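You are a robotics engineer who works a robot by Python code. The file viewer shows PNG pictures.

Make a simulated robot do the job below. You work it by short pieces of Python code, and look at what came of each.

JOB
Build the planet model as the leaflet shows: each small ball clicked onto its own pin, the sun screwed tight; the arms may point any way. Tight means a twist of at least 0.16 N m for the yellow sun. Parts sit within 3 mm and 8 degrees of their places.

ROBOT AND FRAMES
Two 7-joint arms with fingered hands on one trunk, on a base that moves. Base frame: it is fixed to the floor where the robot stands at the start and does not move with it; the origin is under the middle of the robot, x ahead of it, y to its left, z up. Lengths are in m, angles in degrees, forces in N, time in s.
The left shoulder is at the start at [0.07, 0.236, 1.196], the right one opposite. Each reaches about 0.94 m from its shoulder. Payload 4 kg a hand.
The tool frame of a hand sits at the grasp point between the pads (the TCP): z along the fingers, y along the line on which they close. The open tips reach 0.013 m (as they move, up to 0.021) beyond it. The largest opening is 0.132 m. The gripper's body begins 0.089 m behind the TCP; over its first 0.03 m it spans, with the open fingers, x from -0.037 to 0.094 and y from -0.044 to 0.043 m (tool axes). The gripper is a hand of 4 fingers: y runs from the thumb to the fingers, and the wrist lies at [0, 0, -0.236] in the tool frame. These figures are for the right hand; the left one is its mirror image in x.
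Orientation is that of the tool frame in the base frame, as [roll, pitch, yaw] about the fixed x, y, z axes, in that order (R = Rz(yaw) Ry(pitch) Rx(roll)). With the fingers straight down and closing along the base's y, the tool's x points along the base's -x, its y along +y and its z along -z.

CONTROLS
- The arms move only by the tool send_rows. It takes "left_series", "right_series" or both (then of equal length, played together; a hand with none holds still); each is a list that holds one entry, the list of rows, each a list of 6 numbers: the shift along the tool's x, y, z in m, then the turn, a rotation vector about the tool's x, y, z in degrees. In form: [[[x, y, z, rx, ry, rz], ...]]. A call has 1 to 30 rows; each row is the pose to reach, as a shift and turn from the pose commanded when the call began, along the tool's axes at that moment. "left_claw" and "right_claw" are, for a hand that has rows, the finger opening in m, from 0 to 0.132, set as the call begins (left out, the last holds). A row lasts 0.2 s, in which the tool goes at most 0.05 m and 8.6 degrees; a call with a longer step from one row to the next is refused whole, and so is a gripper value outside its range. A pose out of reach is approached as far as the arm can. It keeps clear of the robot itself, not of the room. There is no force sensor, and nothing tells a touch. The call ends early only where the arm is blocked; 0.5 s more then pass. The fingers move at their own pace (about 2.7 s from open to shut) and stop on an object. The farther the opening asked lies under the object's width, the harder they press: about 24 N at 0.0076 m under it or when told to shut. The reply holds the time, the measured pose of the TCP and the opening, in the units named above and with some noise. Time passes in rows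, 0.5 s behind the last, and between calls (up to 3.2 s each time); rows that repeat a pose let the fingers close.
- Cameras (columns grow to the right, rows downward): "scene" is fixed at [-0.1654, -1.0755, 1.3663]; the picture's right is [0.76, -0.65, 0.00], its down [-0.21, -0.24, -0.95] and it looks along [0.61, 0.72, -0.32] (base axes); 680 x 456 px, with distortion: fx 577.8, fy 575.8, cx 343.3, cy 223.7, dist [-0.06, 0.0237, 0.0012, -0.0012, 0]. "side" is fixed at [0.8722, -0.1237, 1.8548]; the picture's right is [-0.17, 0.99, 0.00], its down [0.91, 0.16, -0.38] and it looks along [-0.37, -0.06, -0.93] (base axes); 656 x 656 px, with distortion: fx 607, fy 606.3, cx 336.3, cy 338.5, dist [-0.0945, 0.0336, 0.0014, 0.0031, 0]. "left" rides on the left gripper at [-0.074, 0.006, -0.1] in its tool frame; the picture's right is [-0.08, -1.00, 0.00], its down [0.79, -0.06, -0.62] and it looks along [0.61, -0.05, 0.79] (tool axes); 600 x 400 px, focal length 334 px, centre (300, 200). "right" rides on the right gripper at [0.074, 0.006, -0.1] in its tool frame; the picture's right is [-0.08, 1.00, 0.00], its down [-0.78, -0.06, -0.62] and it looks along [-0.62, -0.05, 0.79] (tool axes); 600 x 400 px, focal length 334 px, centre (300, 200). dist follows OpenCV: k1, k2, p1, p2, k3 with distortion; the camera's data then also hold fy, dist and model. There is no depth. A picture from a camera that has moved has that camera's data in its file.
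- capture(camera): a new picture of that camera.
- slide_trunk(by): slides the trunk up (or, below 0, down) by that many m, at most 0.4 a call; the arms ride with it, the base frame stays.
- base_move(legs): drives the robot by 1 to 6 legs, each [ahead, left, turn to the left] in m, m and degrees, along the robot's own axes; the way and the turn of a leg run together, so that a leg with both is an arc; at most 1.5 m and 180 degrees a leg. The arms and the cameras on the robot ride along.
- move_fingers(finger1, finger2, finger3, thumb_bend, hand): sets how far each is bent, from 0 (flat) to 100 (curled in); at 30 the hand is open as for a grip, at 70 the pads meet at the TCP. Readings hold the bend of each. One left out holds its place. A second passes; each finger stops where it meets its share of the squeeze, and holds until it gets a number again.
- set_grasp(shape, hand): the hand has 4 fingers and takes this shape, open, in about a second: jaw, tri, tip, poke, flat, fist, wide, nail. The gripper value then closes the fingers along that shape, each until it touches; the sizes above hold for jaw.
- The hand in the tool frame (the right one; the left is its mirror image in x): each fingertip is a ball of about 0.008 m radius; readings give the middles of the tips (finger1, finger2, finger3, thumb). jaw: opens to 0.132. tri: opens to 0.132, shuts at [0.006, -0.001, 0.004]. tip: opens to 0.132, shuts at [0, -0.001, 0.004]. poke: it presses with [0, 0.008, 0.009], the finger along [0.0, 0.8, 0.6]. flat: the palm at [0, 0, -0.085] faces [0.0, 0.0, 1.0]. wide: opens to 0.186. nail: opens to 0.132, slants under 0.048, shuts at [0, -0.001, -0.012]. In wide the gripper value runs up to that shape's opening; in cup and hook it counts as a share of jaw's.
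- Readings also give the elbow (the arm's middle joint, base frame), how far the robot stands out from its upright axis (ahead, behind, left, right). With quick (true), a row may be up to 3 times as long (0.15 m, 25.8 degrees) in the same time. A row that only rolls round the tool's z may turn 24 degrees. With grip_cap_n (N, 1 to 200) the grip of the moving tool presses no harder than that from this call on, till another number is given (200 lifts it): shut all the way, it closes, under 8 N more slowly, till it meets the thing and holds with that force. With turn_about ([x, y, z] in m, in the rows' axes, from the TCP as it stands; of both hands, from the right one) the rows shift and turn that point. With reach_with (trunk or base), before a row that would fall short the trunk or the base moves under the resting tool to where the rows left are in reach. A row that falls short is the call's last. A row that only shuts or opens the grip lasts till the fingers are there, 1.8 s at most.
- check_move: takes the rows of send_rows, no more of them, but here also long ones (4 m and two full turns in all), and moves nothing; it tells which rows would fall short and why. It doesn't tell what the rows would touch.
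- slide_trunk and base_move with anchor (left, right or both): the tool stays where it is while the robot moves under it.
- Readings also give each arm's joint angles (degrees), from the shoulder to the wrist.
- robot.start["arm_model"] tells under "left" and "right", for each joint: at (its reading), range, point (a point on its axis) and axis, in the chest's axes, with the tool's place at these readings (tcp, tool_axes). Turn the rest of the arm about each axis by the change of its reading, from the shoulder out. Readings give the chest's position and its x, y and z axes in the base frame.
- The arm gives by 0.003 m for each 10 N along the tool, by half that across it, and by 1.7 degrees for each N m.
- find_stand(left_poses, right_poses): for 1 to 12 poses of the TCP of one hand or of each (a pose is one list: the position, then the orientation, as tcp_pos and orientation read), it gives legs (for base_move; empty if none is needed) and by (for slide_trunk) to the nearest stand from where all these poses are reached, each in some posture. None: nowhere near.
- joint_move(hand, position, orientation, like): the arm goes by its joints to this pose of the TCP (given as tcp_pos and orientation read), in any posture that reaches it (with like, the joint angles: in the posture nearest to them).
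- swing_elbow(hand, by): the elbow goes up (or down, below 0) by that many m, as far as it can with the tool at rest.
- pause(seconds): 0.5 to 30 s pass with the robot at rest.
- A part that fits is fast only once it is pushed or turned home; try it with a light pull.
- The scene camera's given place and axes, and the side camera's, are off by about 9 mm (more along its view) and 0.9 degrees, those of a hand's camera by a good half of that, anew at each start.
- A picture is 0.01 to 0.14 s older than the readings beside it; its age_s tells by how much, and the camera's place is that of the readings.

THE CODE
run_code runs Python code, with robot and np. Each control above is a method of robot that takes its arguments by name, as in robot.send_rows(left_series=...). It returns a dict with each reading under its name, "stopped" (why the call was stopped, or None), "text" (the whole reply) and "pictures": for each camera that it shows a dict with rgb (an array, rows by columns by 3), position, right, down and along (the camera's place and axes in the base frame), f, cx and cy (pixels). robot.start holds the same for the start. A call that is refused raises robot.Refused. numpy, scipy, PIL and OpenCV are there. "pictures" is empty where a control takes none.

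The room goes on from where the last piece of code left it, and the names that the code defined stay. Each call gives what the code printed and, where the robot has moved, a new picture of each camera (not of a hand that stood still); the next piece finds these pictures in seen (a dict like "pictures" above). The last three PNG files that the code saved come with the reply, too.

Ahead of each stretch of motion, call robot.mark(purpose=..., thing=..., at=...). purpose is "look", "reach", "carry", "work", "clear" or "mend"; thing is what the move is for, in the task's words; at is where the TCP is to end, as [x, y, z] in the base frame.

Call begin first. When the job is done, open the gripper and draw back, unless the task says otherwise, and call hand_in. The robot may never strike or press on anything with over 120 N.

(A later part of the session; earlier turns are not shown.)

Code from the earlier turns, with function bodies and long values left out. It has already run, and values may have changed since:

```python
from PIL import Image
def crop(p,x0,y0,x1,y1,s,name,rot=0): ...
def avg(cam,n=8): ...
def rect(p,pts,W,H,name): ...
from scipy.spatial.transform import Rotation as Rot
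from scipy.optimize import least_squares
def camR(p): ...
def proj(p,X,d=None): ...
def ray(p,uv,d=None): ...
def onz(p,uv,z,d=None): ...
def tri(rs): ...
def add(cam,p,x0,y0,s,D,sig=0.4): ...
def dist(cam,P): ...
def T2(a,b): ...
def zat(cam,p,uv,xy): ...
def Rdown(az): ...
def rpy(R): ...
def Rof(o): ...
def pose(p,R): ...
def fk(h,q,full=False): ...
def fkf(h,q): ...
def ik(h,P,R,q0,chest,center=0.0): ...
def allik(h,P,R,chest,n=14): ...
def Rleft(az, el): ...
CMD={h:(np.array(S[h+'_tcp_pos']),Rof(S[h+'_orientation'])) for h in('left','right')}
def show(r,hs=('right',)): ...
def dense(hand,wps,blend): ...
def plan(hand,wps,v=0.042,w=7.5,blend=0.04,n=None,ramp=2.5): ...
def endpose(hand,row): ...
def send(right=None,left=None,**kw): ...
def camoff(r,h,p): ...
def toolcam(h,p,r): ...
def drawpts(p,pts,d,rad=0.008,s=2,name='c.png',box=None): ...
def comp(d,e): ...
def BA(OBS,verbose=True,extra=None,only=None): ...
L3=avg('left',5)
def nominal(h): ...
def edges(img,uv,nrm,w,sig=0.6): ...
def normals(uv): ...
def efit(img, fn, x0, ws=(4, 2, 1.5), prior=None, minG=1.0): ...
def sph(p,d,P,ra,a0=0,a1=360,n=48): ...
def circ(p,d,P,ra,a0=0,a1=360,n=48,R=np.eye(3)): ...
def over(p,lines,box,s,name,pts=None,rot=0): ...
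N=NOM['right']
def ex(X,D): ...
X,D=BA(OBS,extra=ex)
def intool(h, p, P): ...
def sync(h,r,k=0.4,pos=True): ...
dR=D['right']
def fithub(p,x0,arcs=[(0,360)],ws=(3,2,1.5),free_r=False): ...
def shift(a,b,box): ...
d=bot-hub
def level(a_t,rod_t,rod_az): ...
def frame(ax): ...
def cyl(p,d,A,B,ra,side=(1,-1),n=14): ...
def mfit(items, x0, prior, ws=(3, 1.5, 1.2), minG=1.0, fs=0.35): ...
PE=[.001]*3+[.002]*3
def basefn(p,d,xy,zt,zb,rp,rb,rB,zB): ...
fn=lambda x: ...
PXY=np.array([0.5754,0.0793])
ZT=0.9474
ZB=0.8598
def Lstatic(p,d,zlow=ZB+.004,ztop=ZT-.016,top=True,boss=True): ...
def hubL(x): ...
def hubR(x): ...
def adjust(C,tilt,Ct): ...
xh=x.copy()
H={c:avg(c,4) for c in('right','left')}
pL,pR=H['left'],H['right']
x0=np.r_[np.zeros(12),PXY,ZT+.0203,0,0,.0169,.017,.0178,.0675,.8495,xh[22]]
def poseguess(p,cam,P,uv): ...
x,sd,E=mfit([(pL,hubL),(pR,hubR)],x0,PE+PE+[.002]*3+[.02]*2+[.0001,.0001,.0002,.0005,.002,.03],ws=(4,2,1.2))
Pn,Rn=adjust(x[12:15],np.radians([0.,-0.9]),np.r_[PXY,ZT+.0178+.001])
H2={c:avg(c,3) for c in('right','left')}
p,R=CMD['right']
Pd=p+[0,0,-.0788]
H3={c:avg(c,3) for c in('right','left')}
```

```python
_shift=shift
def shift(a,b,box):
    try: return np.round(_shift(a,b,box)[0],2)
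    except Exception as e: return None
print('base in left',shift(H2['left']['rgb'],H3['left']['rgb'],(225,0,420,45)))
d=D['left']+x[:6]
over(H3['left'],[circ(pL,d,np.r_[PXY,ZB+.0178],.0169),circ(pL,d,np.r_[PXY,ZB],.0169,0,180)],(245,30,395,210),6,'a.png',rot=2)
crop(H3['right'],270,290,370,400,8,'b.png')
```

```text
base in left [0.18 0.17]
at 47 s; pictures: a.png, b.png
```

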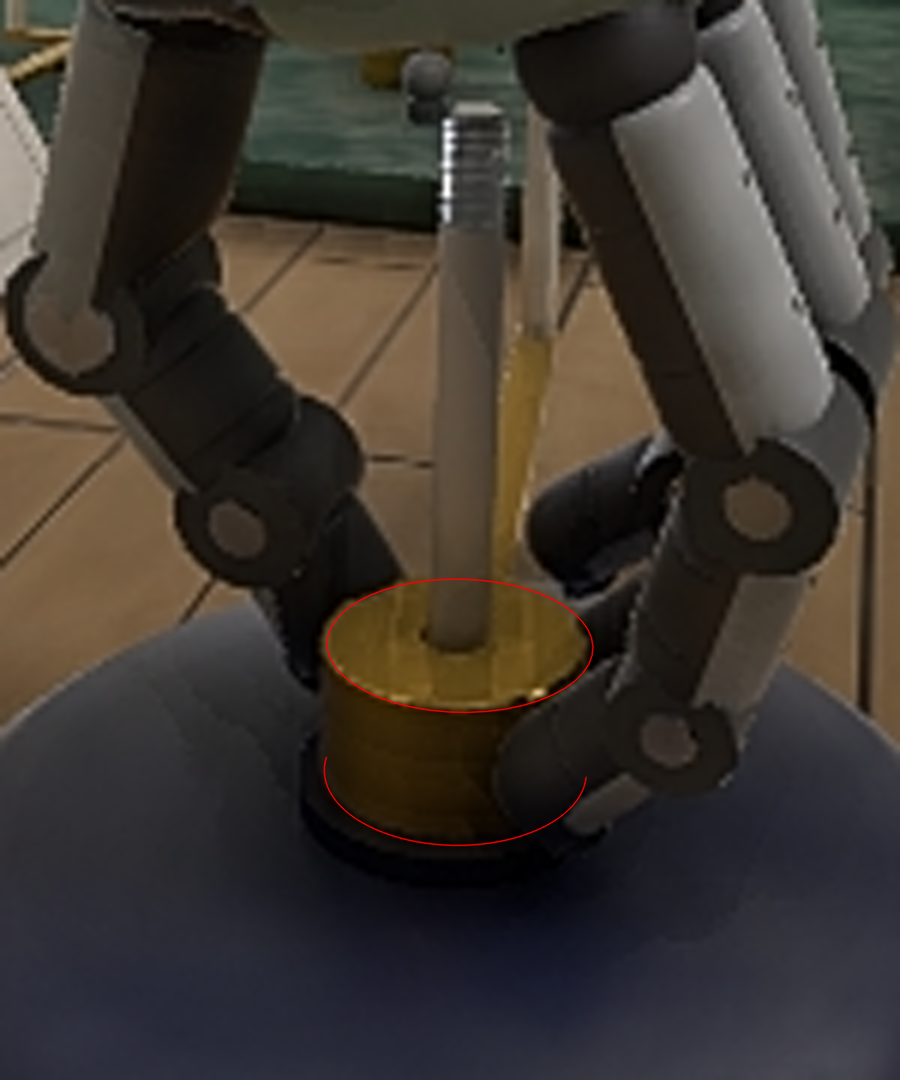

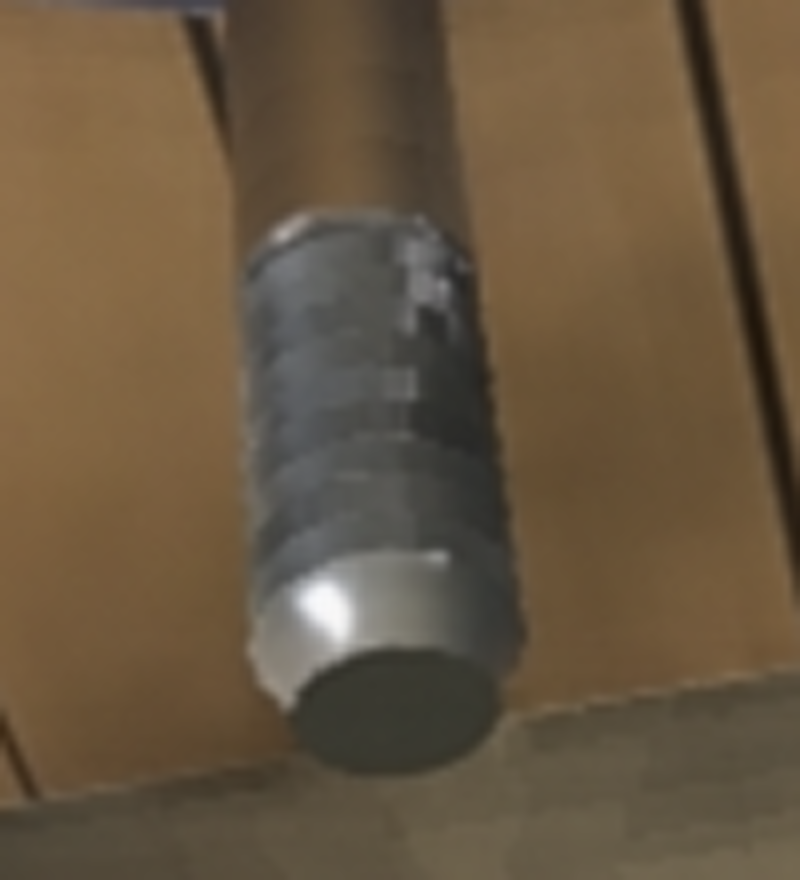

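```python
p,R=CMD['right']
robot.mark(purpose='clear',thing='longest arm',at=(p+[0,0,.12]).tolist())
r=send([[0.]*6],right_claw=0.052)
HG=np.array([-0.0087,0.0,-0.0009])
Rg=Rdown(-110); Pg=X['h3']-Rg@HG
rows=plan('right',[(p+[0,0,.135],R),(np.array([0.66,-0.29,1.02]),Rg),(Pg+[-0.005,-0.008,.115],Rg),(Pg+[0,0,.04],Rg),(Pg+[0,0,.0],Rg)],v=0.042,blend=[.04,.06,.04,.02],ramp=3)
print(len(rows),robot.check_move(right_series=[rows])['text'])
robot.mark(purpose='reach',thing='arm with two pins',at=Pg.tolist())
r=send(rows)
G={c:avg(c,3) for c in('right','left')}
x,e,res,L=fithub(G['right'],onz(N,(296,213),0.001,dR),ws=(5,3,1.5)); print(x,res,proj(N,x,dR))
over(G['right'],L,(170,0,450,280),4,'a.png')
crop(G['left'],225,20,425,260,5,'b.png',2)
```

```text
t 48.3 stopped None
right [0.5734 0.0678 0.8785] [176.9, -8.9, -103.7] err mm [ 1.3 -1.1 -0.6] deg [-0.23 -0.15 -0.11] w 0.0517 bend [55.0, 54.0, 54.0, 55.0]
   q [113.3, -10.0, -117.2, 93.2, -64.7, 27.8, 24.7] tips [[0.0229, 0.0328, 0.0055], [0.0002, 0.0341, 0.0047], [-0.0229, 0.0341, 0.0047], [0.0, -0.0351, 0.0039]]
   chest [0.1554, 0.002, 1.1938] [0.1517, -0.0019, -0.0]
20 every row is in reach
right fingertips at the last pose, as now bent (base frame): [[0.727, -0.285, 0.856], [0.734, -0.263, 0.856], [0.742, -0.241, 0.856], [0.799, -0.287, 0.858]]
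t 52.7 stopped None
right [ 0.7645 -0.2753  0.8623] [180.0, -0.1, -110.0] err mm [-0.1 -1.6  0.9] deg [-0.09  0.03  0.  ] w 0.0518 bend [55.0, 54.0, 54.0, 54.0]
   q [108.0, 32.1, -127.1, 80.3, -65.3, 19.3, -22.6] tips [[0.0224, 0.0337, 0.0053], [0.0002, 0.0341, 0.0047], [-0.0229, 0.0341, 0.0047], [0.0, -0.0351, 0.0039]]
   chest [0.155, 0.0007, 1.1969] [0.1516, -0.0019, -0.0]
[-0.0112  0.0001  0.0007] 0.21670100016130434 [[300.2617 214.6547]]
at 53 s; pictures: scene, right, side, a.png, b.png
```

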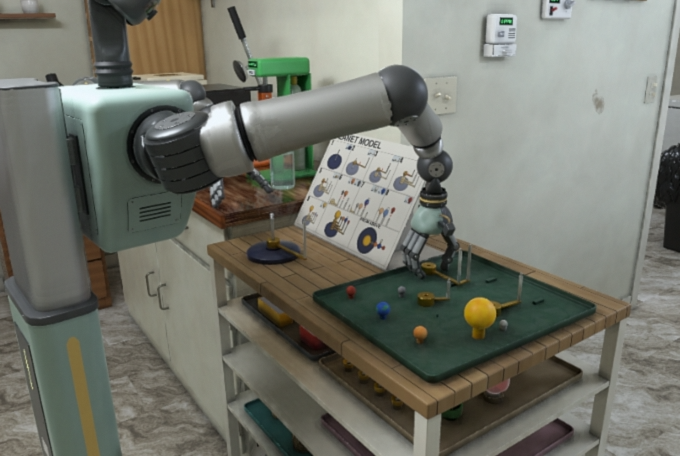

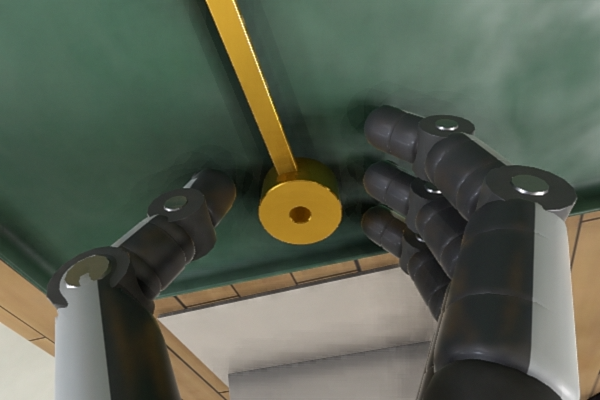

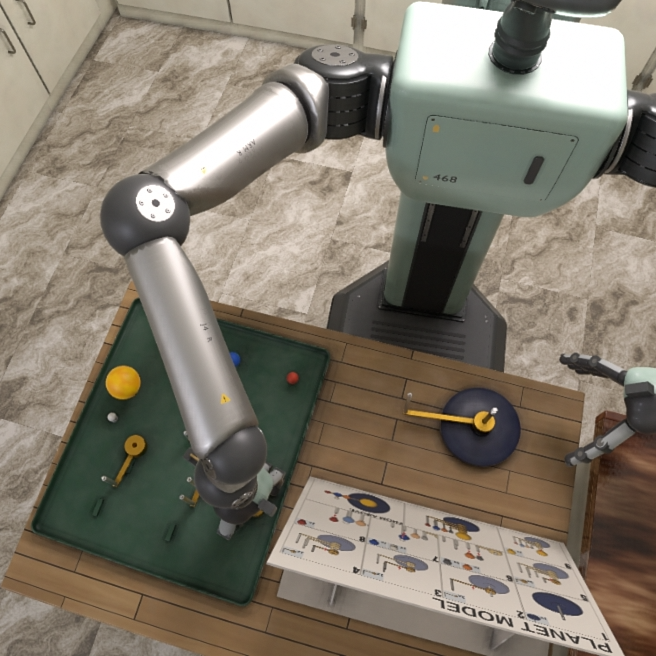

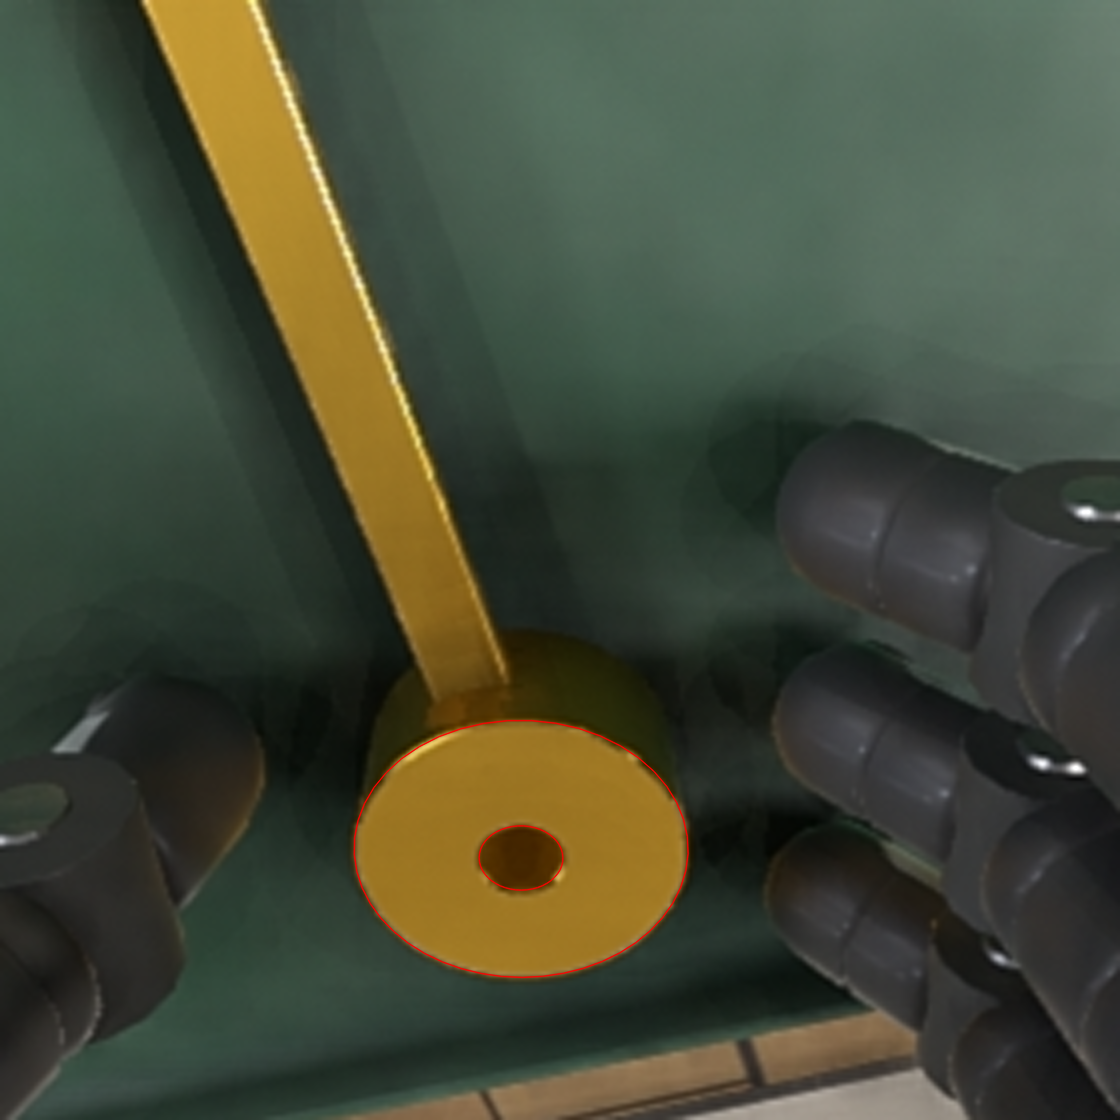

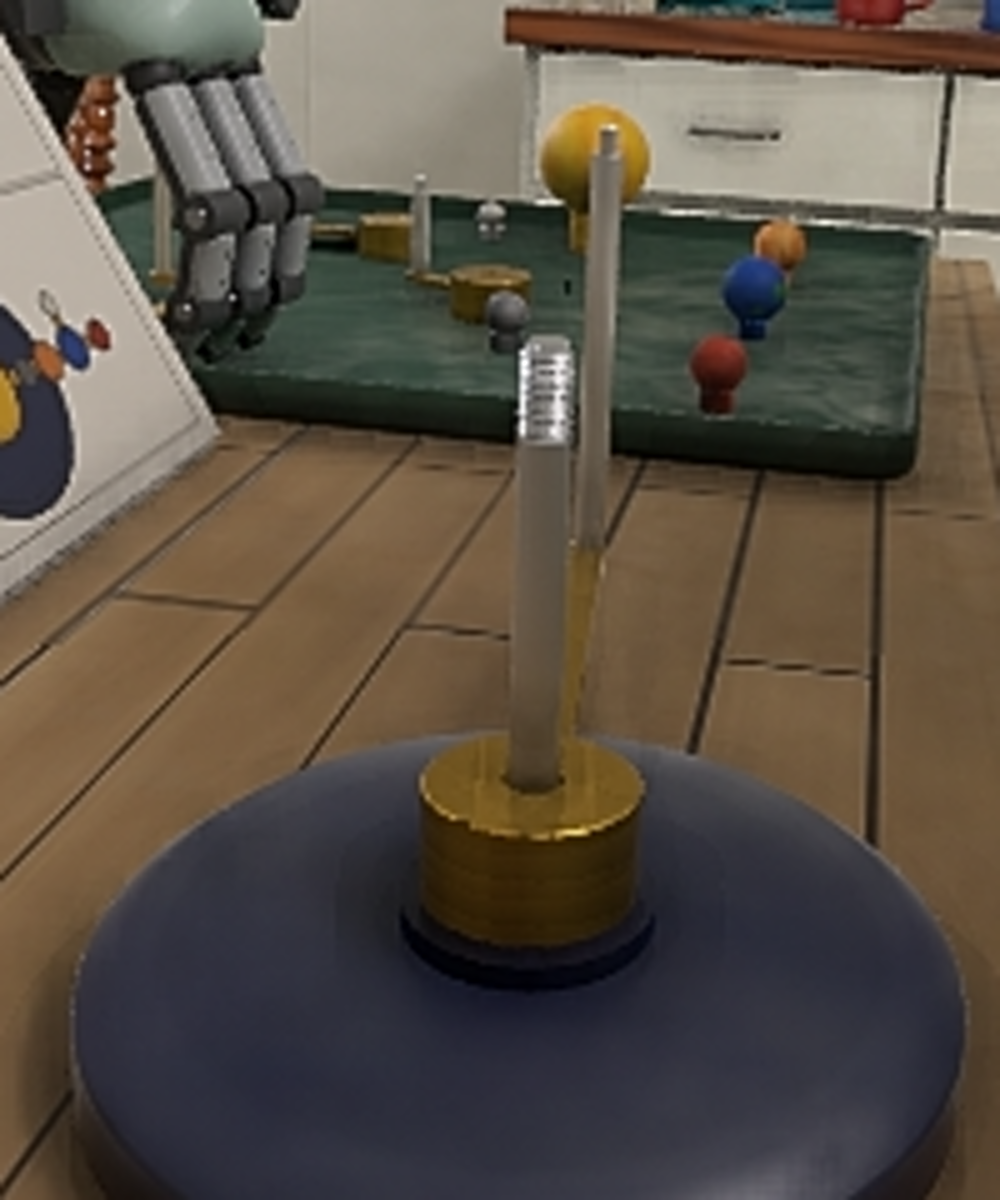

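```python
r=send([[0.]*6]*5,right_claw=0.012)
G1=avg('right',3)
crop(G1,170,60,450,280,4,'a.png')
f1=r['right_fingertips'][0]
if f1[2]<0.003:
    robot.mark(purpose='carry',thing='arm with two pins',at=(CMD['right'][0]+[0,0,.03]).tolist())
    p,R=CMD['right']; r=send(plan('right',[(p+[0,0,.03],R)],v=.01,ramp=1.5))
    G={c:avg(c,3) for c in('right','scene','side')}
    a=over(G['side'],[],(165,455,235,515),12,None); b=over(G['scene'],[],(420,225,490,285),12,None)
    Image.fromarray(np.hstack([a,b])).save('b.png')
```

```text
t 54.6 stopped None
right [ 0.7646 -0.2754  0.8621] [180.0, 0.0, -110.0] err mm [-0.  -1.7  0.7] deg [0. 0. 0.] w 0.0241 bend [69.0, 62.0, 63.0, 63.0]
   q [108.0, 32.1, -127.2, 80.3, -65.2, 19.3, -22.6] tips [[0.0229, 0.0122, 0.0021], [0.0002, 0.0211, 0.0047], [-0.0227, 0.0202, 0.0044], [0.0002, -0.0189, 0.0019]]
   chest [0.1552, 0.0005, 1.1969] [0.1516, -0.0019, -0.0]
t 56.0 stopped None
right [ 0.7652 -0.2736  0.8924] [180.0, 0.0, -110.0] err mm [0.6 0.1 1. ] deg [0. 0. 0.] w 0.0219 bend [71.0, 62.0, 63.0, 64.0]
   q [110.9, 32.4, -126.2, 81.0, -68.1, 21.0, -23.0] tips [[0.0236, 0.0081, 0.0012], [0.0002, 0.0211, 0.0047], [-0.0227, 0.0202, 0.0044], [-0.0009, -0.0182, 0.0022]]
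   chest [0.1554, 0.0005, 1.1969] [0.1516, -0.0019, -0.0]
at 56 s; pictures: scene, right, side, a.png, b.png
```

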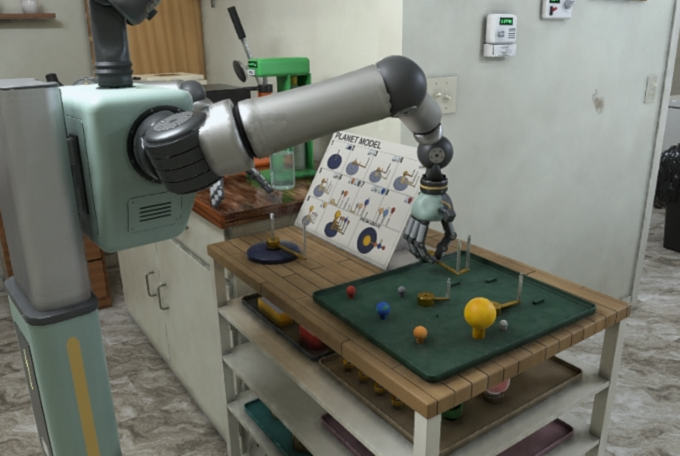

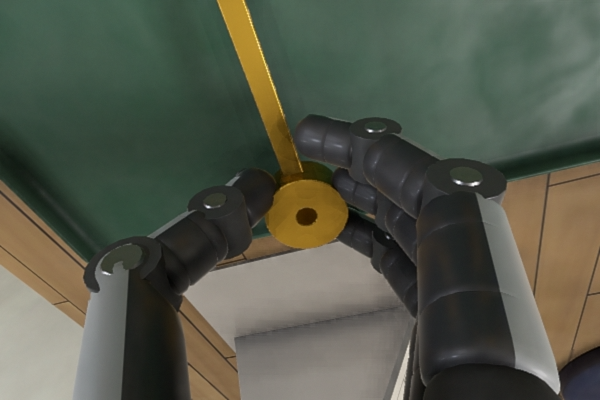

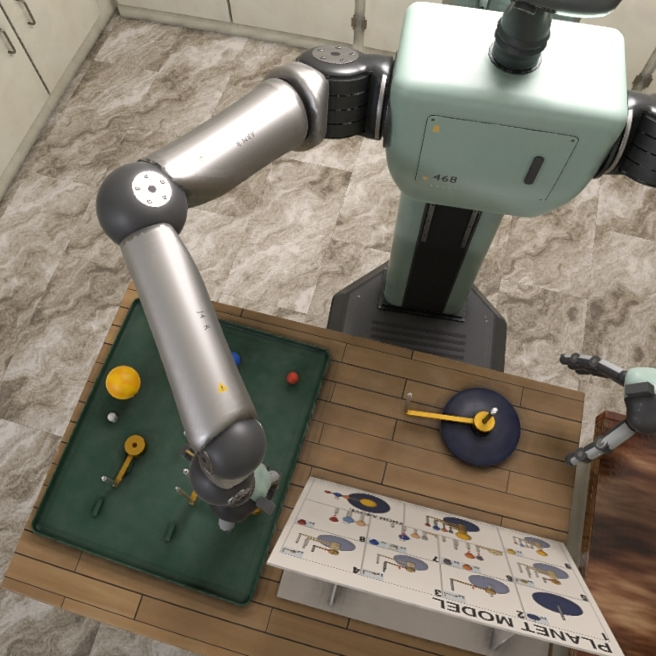

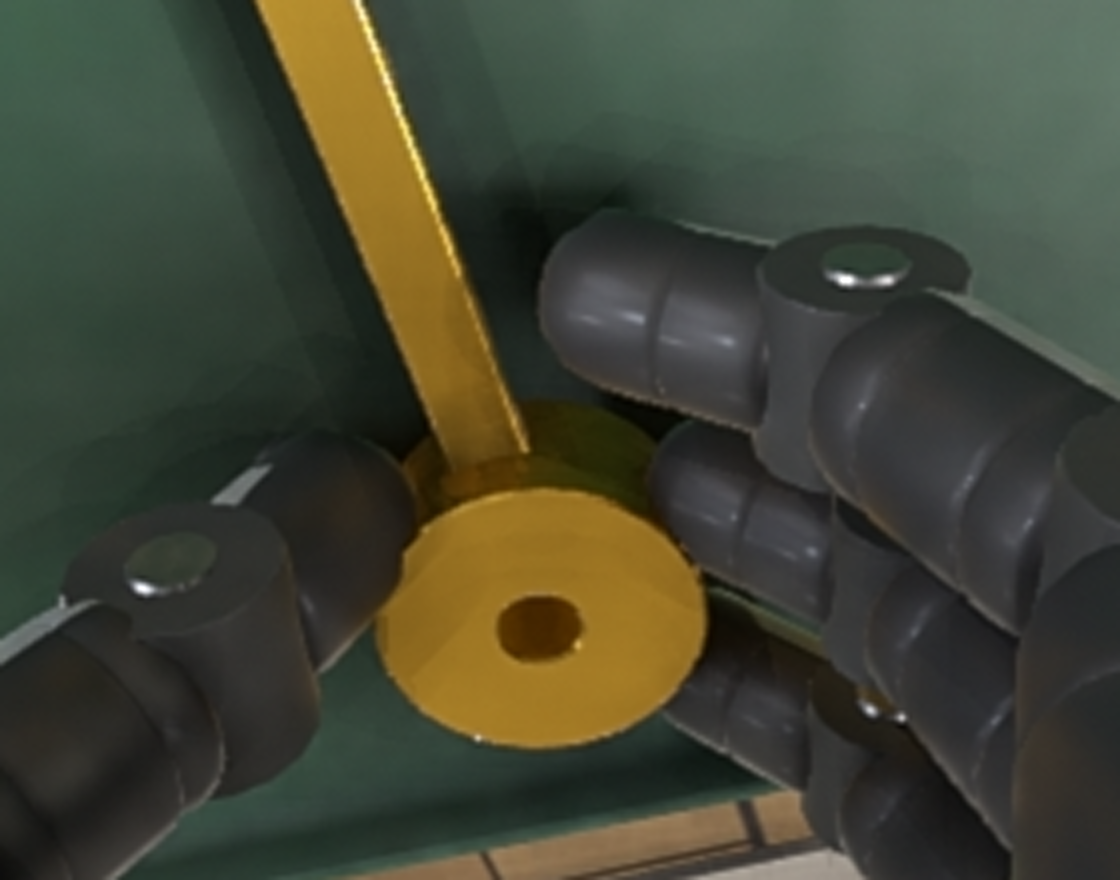

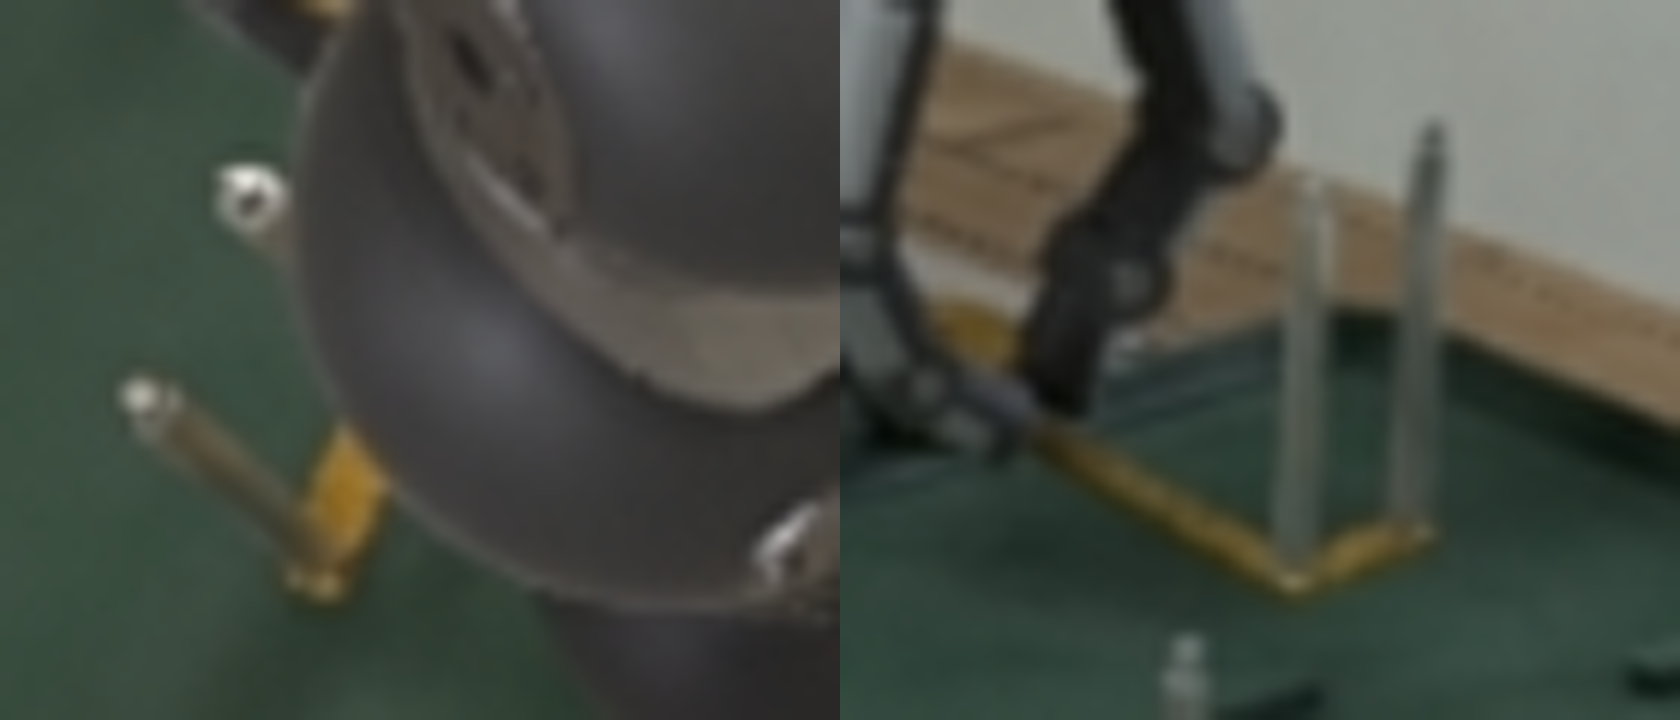

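```python
top=T2((420+595/12,225+122/12),(165+140/12,455+396/12)); bot=T2((420+572/12,225+520/12),(165+308/12,455+553/12)); topE=T2((420+473/12,225+180/12),(165+238/12,455+185/12))
ax=(top-bot)/np.linalg.norm(top-bot); print(top,bot,topE,np.degrees(ax[:2]))
p0,R0=CMD['right']; HT=np.array([-0.0087,0.0035,-0.0018]); hub=p0+R0@HT
loc=np.array([[0,0,0],[.0972,0,.0711],[.0972,.028,.075],[.0972,.028,-.0075]]); W=np.array([hub,topE,top,bot])
Rk,_=Rot.align_vectors(W-W.mean(0),loc-loc.mean(0)); Fk=Rk.as_matrix(); print('axis',np.degrees(Fk[:2,2]),'rod az',np.degrees(np.arctan2(Fk[1,0],Fk[0,0])))
a_t=R0.T@Fk[:,2]; rod_t=R0.T@Fk[:,0]; a_t=a_t+0.02*rod_t; print(a_t,rod_t)
Rp=level(a_t,rod_t,-140)
BIAS=np.array([-0.0025,-0.001,0.0])
Ph=np.r_[PXY,ZT+0.0178+0.008]-Rp@HT+BIAS
def mix(Ra,Rb,f): return Ra@Rot.from_rotvec(f*Rot.from_matrix(Ra.T@Rb).as_rotvec()).as_matrix()
rows=plan('right',[(np.array([0.745,-0.29,0.99]),R0),(np.array([0.645,-0.265,1.02]),mix(R0,Rp,.3)),(Ph+[0,-0.005,0.045],Rp),(Ph,Rp)],v=0.038,blend=[.04,.08,.035],ramp=3)
print(len(rows),robot.check_move(right_series=[rows])['text'])
robot.mark(purpose='carry',thing='arm with two pins',at=Ph.tolist())
r=send(rows)
H={c:avg(c,4) for c in('right','left','scene','side')}
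crop(H['left'],180,60,420,400,4,'a.png',2)
crop(H['right'],180,0,420,290,4,'b.png')
a=over(H['side'],[],(400,330,500,420),8,None); b=over(H['scene'],[],(220,150,320,240),8,None); Image.fromarray(np.hstack([a,b])).save('c.png')
```

```text
[ 0.7748 -0.3693  0.9602] [ 0.7821 -0.3642  0.8809] [ 0.7471 -0.3652  0.9551] [-5.229  -3.6595]
axis [-5.2406 -4.1222] rod az -96.4261480134942
[ 0.1183  0.0567 -0.9916] [ 0.9688 -0.2339  0.082 ]
18 every row is in reach
right fingertips at the last pose, as now bent (base frame): [[0.544, 0.068, 0.974], [0.559, 0.09, 0.968], [0.579, 0.099, 0.965], [0.576, 0.055, 0.968]]
t 60.1 stopped None
right [0.5684 0.0708 0.9722] [177.0, -6.5, -153.4] err mm [ 1.9 -0.5 -0. ] deg [-0.11 -0.38 -0.14] w 0.0218 bend [71.0, 63.0, 63.0, 64.0]
   q [119.7, -0.1, -107.8, 98.6, -66.6, 33.7, 73.4] tips [[0.0236, 0.0081, 0.0012], [0.0002, 0.0192, 0.0052], [-0.0227, 0.0202, 0.0044], [0.0002, -0.0184, 0.0028]]
   chest [0.1548, 0.0018, 1.1952] [0.1516, -0.0019, -0.0]
at 60 s; pictures: scene, right, side, a.png, b.png, c.png
```

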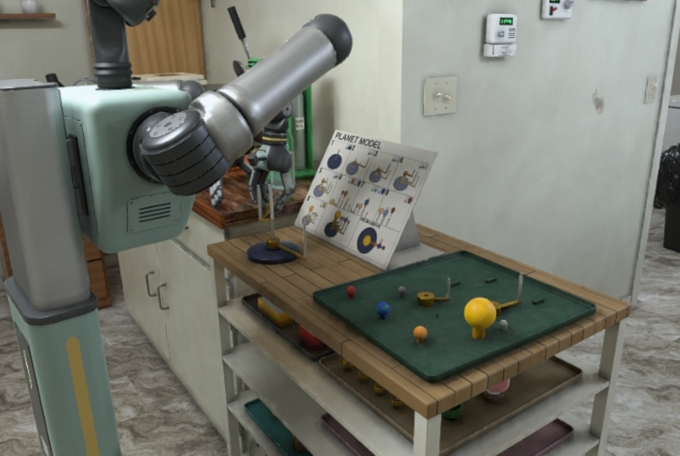

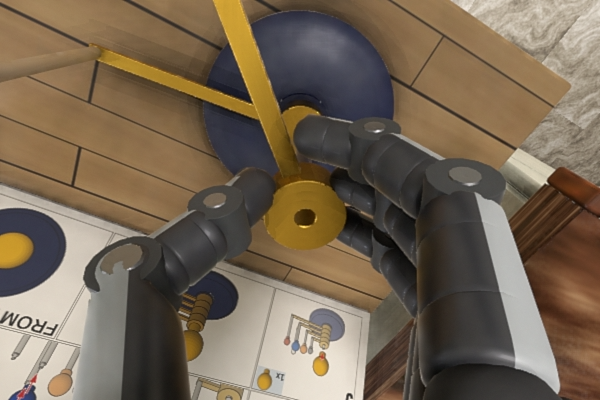

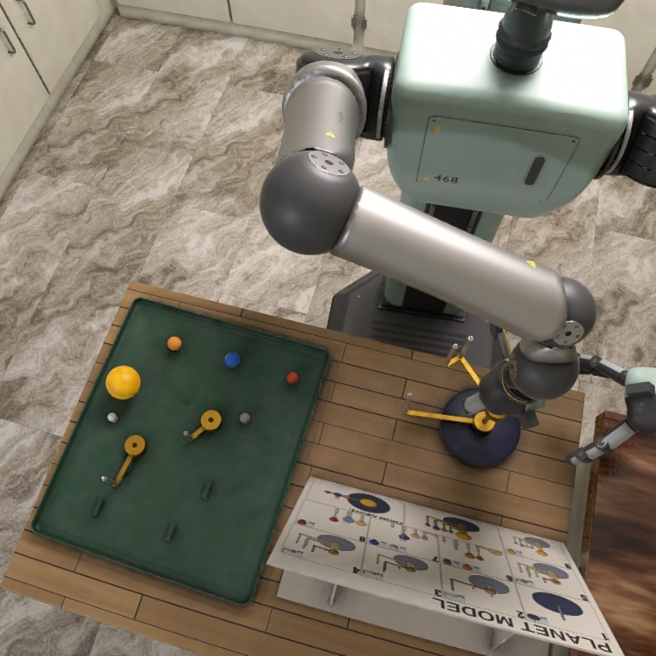

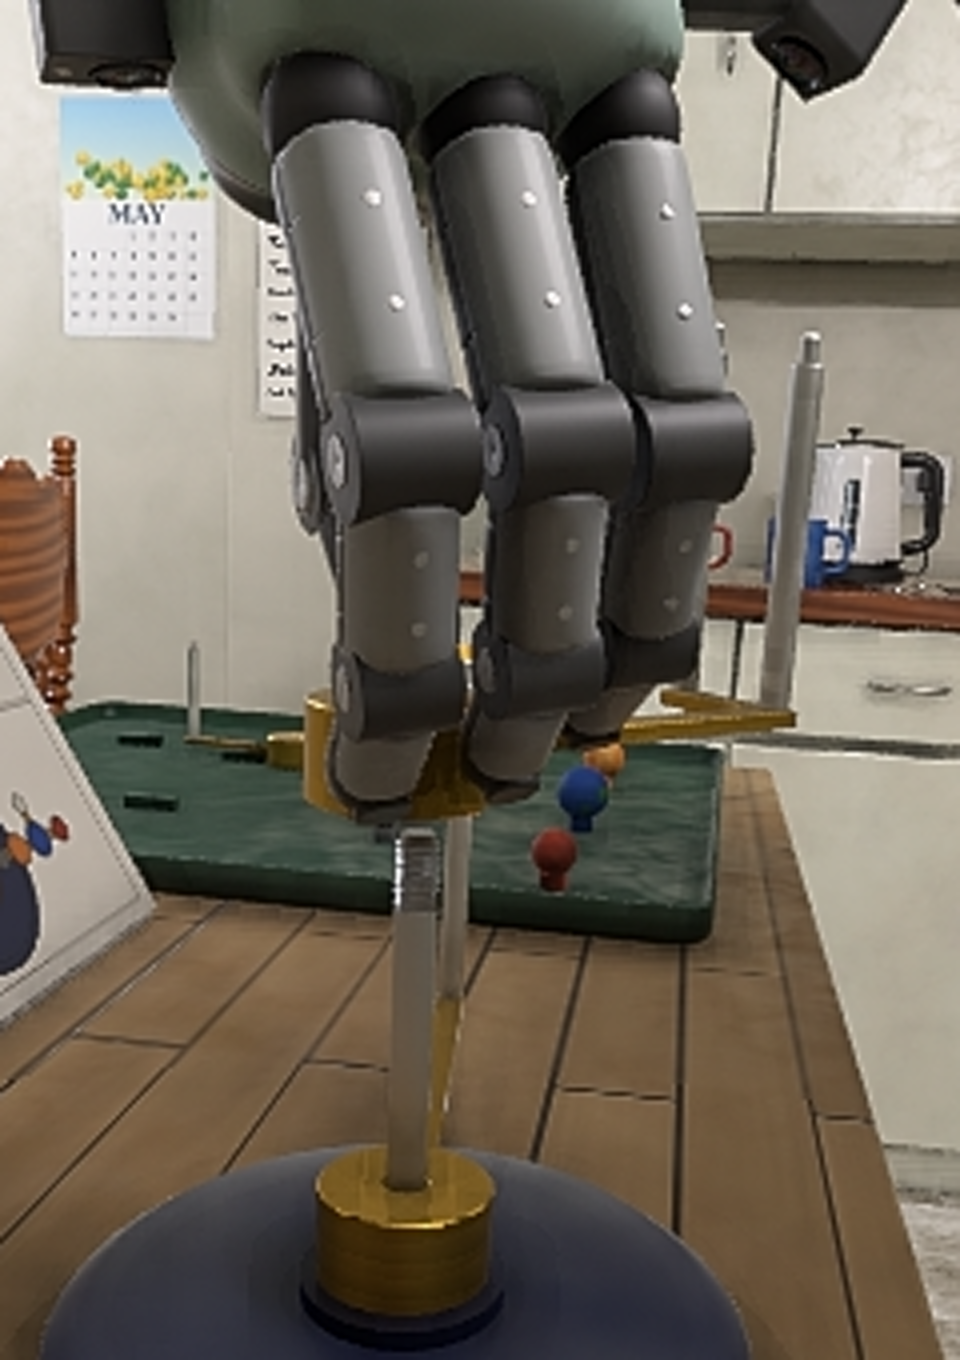

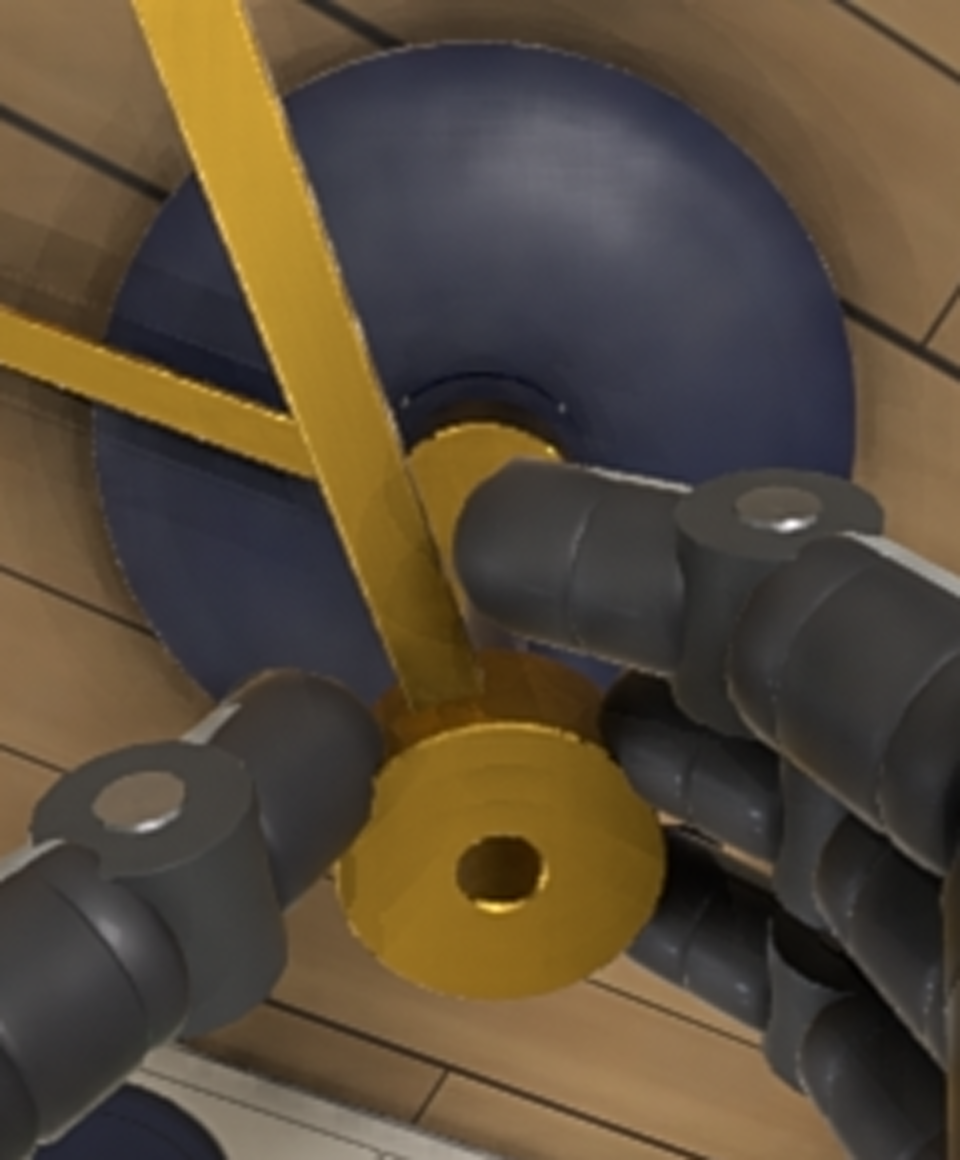

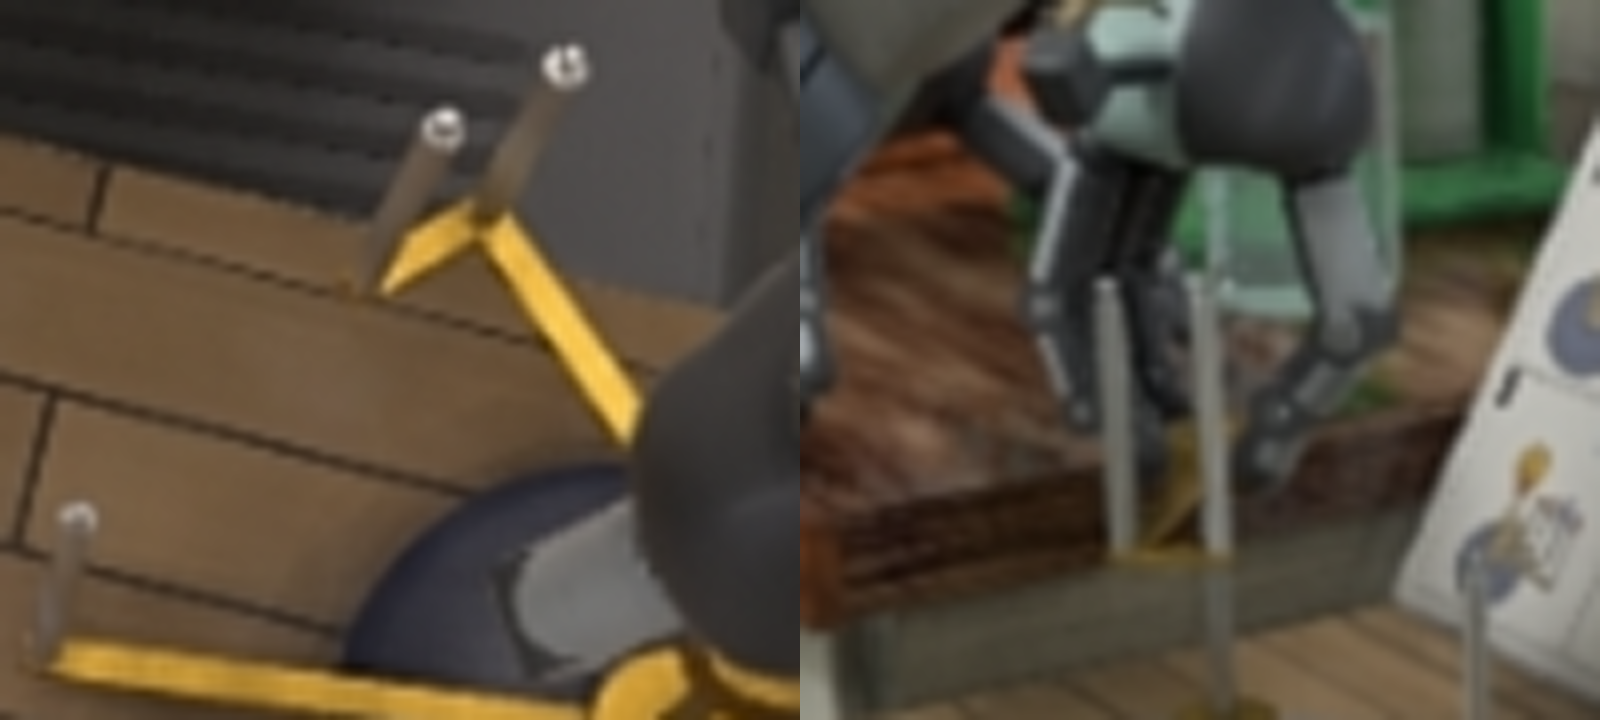

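```python
def hubfit(H,Rr,ph,rodaz,C0,zlow,Larcs,pinL=True,tilt0=(0,0),tiltsd=.03,pins=None,wall=(-1,),show_=True,ptop=True):
    pL,pR=H['left'],H['right']; caz=np.degrees(np.arctan2(CMD['right'][1][1,0],CMD['right'][1][0,0]))
    def fL(x):
        d=D['left']+x[:6]; C=x[12:15]; F=frame([x[15],x[16],1]); a=F[:,2]; B=C+F@np.array([Rr*np.cos(x[17]),Rr*np.sin(x[17]),0])
        L=cyl(pL,d,np.r_[PXY,zlow+.003],np.r_[PXY,ZT-.016],.0039)+[circ(pL,d,np.r_[PXY,.853],.0643,a0,a1,10) for a0,a1 in((-180,-120),(-60,0))]+[circ(pL,d,np.r_[PXY,ZB],.0198,40,140,14)]
        if ptop: L+=[circ(pL,d,np.r_[PXY,ZT],.0034,-130,-50,8)]
        L+=cyl(pL,d,C-a*.016,C-a*.002,.017,side=wall,n=10)
        for dz,a0,a1 in Larcs: L+=[circ(pL,d,C-a*dz,.0169,a0,a1,max(4,int((a1-a0)/7)),F)]
        if pinL: L+=cyl(pL,d,B+a*pinL[0],B+a*(ph-.009),.0037)+[circ(pL,d,B+a*ph,.0012,-150,-30,5,F)]
        return L
    def fR(x):
        d=D['right']+x[6:12]; C=x[12:15]; F=frame([x[15],x[16],1])
        return [circ(pR,d,C,.0169,caz-25,caz+45,12,F),circ(pR,d,C,.0169,caz+125,caz+290,30,F),circ(pR,d,C,.0043,0,360,20,F),circ(pR,d,np.r_[PXY,.8493],.0676,caz-75,caz+25,24),circ(pR,d,np.r_[PXY,.8493],.0676,caz+60,caz+100,10),circ(pR,d,C-F[:,2]*.0177,.0169,caz-45,caz-5,8,F),circ(pR,d,np.r_[PXY,zlow],.0169,caz-30,caz+40,10)]
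    x0=np.r_[eL0,np.zeros(6),C0,tilt0,np.radians(rodaz)]
    x0[:6]=Lpose(pL)
    pri=[.0003]*3+[.001]*3+PE+[.003]*3+[tiltsd]*2+[.03]
    x,sd,E=mfit([(pL,fL),(pR,fR)],x0,pri,ws=(5,3,1.5,1.2))
    a=frame([x[15],x[16],1])[:,2]
    print('hub',x[12:15],'top off mm',(x[12:14]-PXY)*1000,'bottom off',(x[12:14]-a[:2]*.0177-PXY)*1000,'gap',(x[14]-.0177-ZT)*1000,'sd',sd[12:15]*1000,'tilt',np.degrees(x[15:17]),np.degrees(sd[15:17]),'az',np.degrees(x[17]),'eR',x[6:9]*1000)
    if show_: over(pL,fL(x),(205,110,405,330),5,'a.png',E[0],2); over(pR,fR(x),(190,0,410,260),4,'b.png',E[1])
    return x
eL0=np.zeros(6)
def campose(p,d):
    R=camR(p); return p['position']+R@d[:3],R@Rot.from_rotvec(d[3:]).as_matrix()
LREF=campose(L3,D['left']+L3['e'])
def Lpose(p):   # the left hand stands still: give its picture the pose found for the reference view
    R=camR(p); return np.r_[R.T@(LREF[0]-p['position']),Rot.from_matrix(R.T@LREF[1]).as_rotvec()]-D['left']
tE=T2((220+(1106-800)/8,150+281/8),(400+568/8,330+60/8)); bE=T2((220+(1125-800)/8,150+548/8),(400+487/8,330+212/8))
tM=T2((220+(1198-800)/8,150+277/8),(400+446/8,330+123/8)); bM=T2((220+(1218-800)/8,150+548/8),(400+367/8,330+280/8))
print(tE,bE,np.degrees((tE-bE)[:2]/.078),np.degrees((tM-bM)[:2]/.082))
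p,R=CMD['right']; c,v=ray(H['right'],(305,218),D['right']); C0=c+v*(0.9725-c[2])/v[2]; print(C0)
x=hubfit(H,.0972,.0711,-140,C0,ZB+.0177,[(.0177,10,45),(.0177,100,125),(0,5,40)],pinL=(.0,))
```

```text
[0.5042 0.0164 1.0442] [0.5041 0.0164 0.9652] [ 0.0784 -0.018 ] [-0.6568  0.4015]
[0.5766 0.0777 0.9725]
hub [0.5793 0.0787 0.9713] top off mm [ 3.9161 -0.5802] bottom off [ 4.1136 -0.7609] gap 6.164786637960606 sd [0.1529 0.2446 0.1837] tilt [-0.6395  0.585 ] [0.2865 0.3385] az -140.4479137736736 eR [-0.1339  1.7786  0.5084]
at 60 s; pictures: a.png, b.png
```

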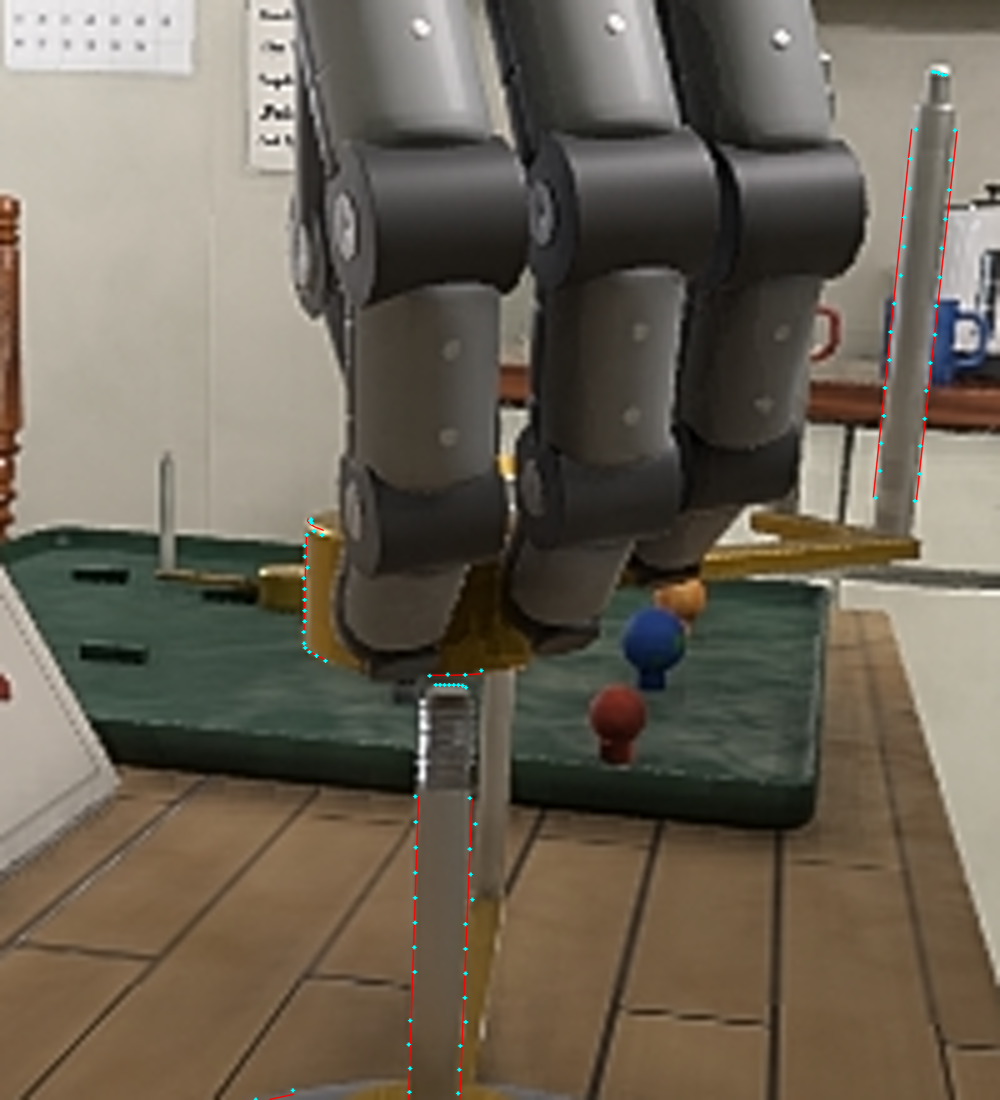

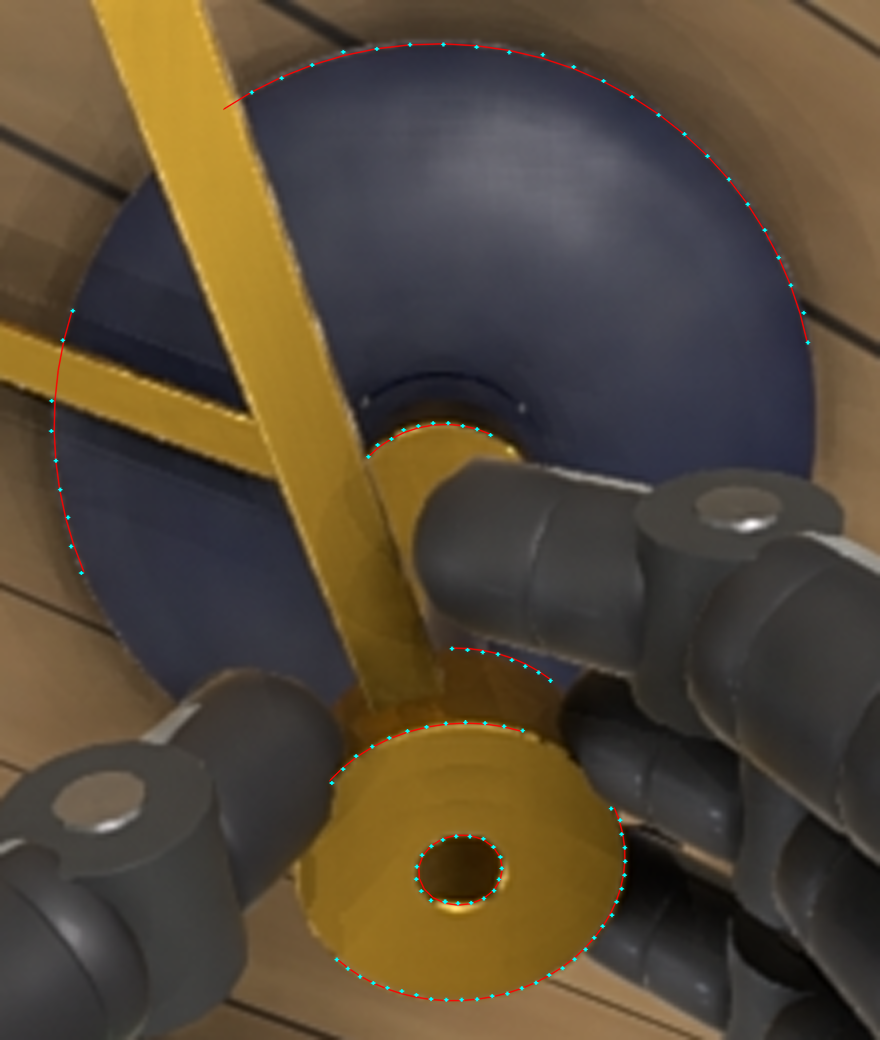

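```python
def torows(poses):
    p0,R0=CMD['right']; return [[float(a) for a in np.r_[R0.T@(np.array(p)-p0),Rot.from_matrix(R0.T@R).as_rotvec(degrees=True)]] for p,R in poses]
def onpost(x,tilt,thing,depth=.010):
    Pn,Rn=adjust(x[12:15],tilt,np.r_[PXY,ZT+.0177]); gap=x[14]-.0177-ZT; p,R=CMD['right']
    poses=[((p+Pn+[0,0,gap*.6])/2,mix(R,Rn,.5)),(Pn+[0,0,min(.003,gap*.5)],Rn),(Pn+[0,0,.0005],Rn),(Pn+[0,0,-.0025],Rn),(Pn+[0,0,-.006],Rn),(Pn+[0,0,-depth],Rn)]
    robot.mark(purpose='carry',thing=thing,at=poses[-1][0].tolist())
    return send(torows(poses))
r=onpost(x,np.radians([-0.5,0.35]),'arm with two pins')
H2={c:avg(c,3) for c in('right','left')}
print('hub in hand shift',shift(H['right']['rgb'],H2['right']['rgb'],(290,203,320,232)),'base in left',shift(H['left']['rgb'],H2['left']['rgb'],(225,10,420,120)))
Image.fromarray(np.hstack([over(q['left'],[],(210,120,370,345),4,None,rot=2) for q in(H,H2)])).save('a.png')
```

```text
t 61.8 stopped None
right [0.5647 0.0722 0.9562] [176.4, -6.7, -153.3] err mm [2.1 0.4 0.1] deg [-0.02 -0.43 -0.11] w 0.0217 bend [71.0, 63.0, 63.0, 64.0]
   q [117.7, 0.0, -108.1, 99.6, -65.7, 31.6, 74.3] tips [[0.0236, 0.0081, 0.0012], [0.0002, 0.0192, 0.0052], [-0.0227, 0.0202, 0.0044], [0.0002, -0.0184, 0.0028]]
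   chest [0.1552, 0.0018, 1.1952] [0.1517, -0.0019, -0.0]
hub in hand shift [-0.59  0.51] base in left [-0.43  0.07]
at 62 s; pictures: scene, right, side, a.png
```

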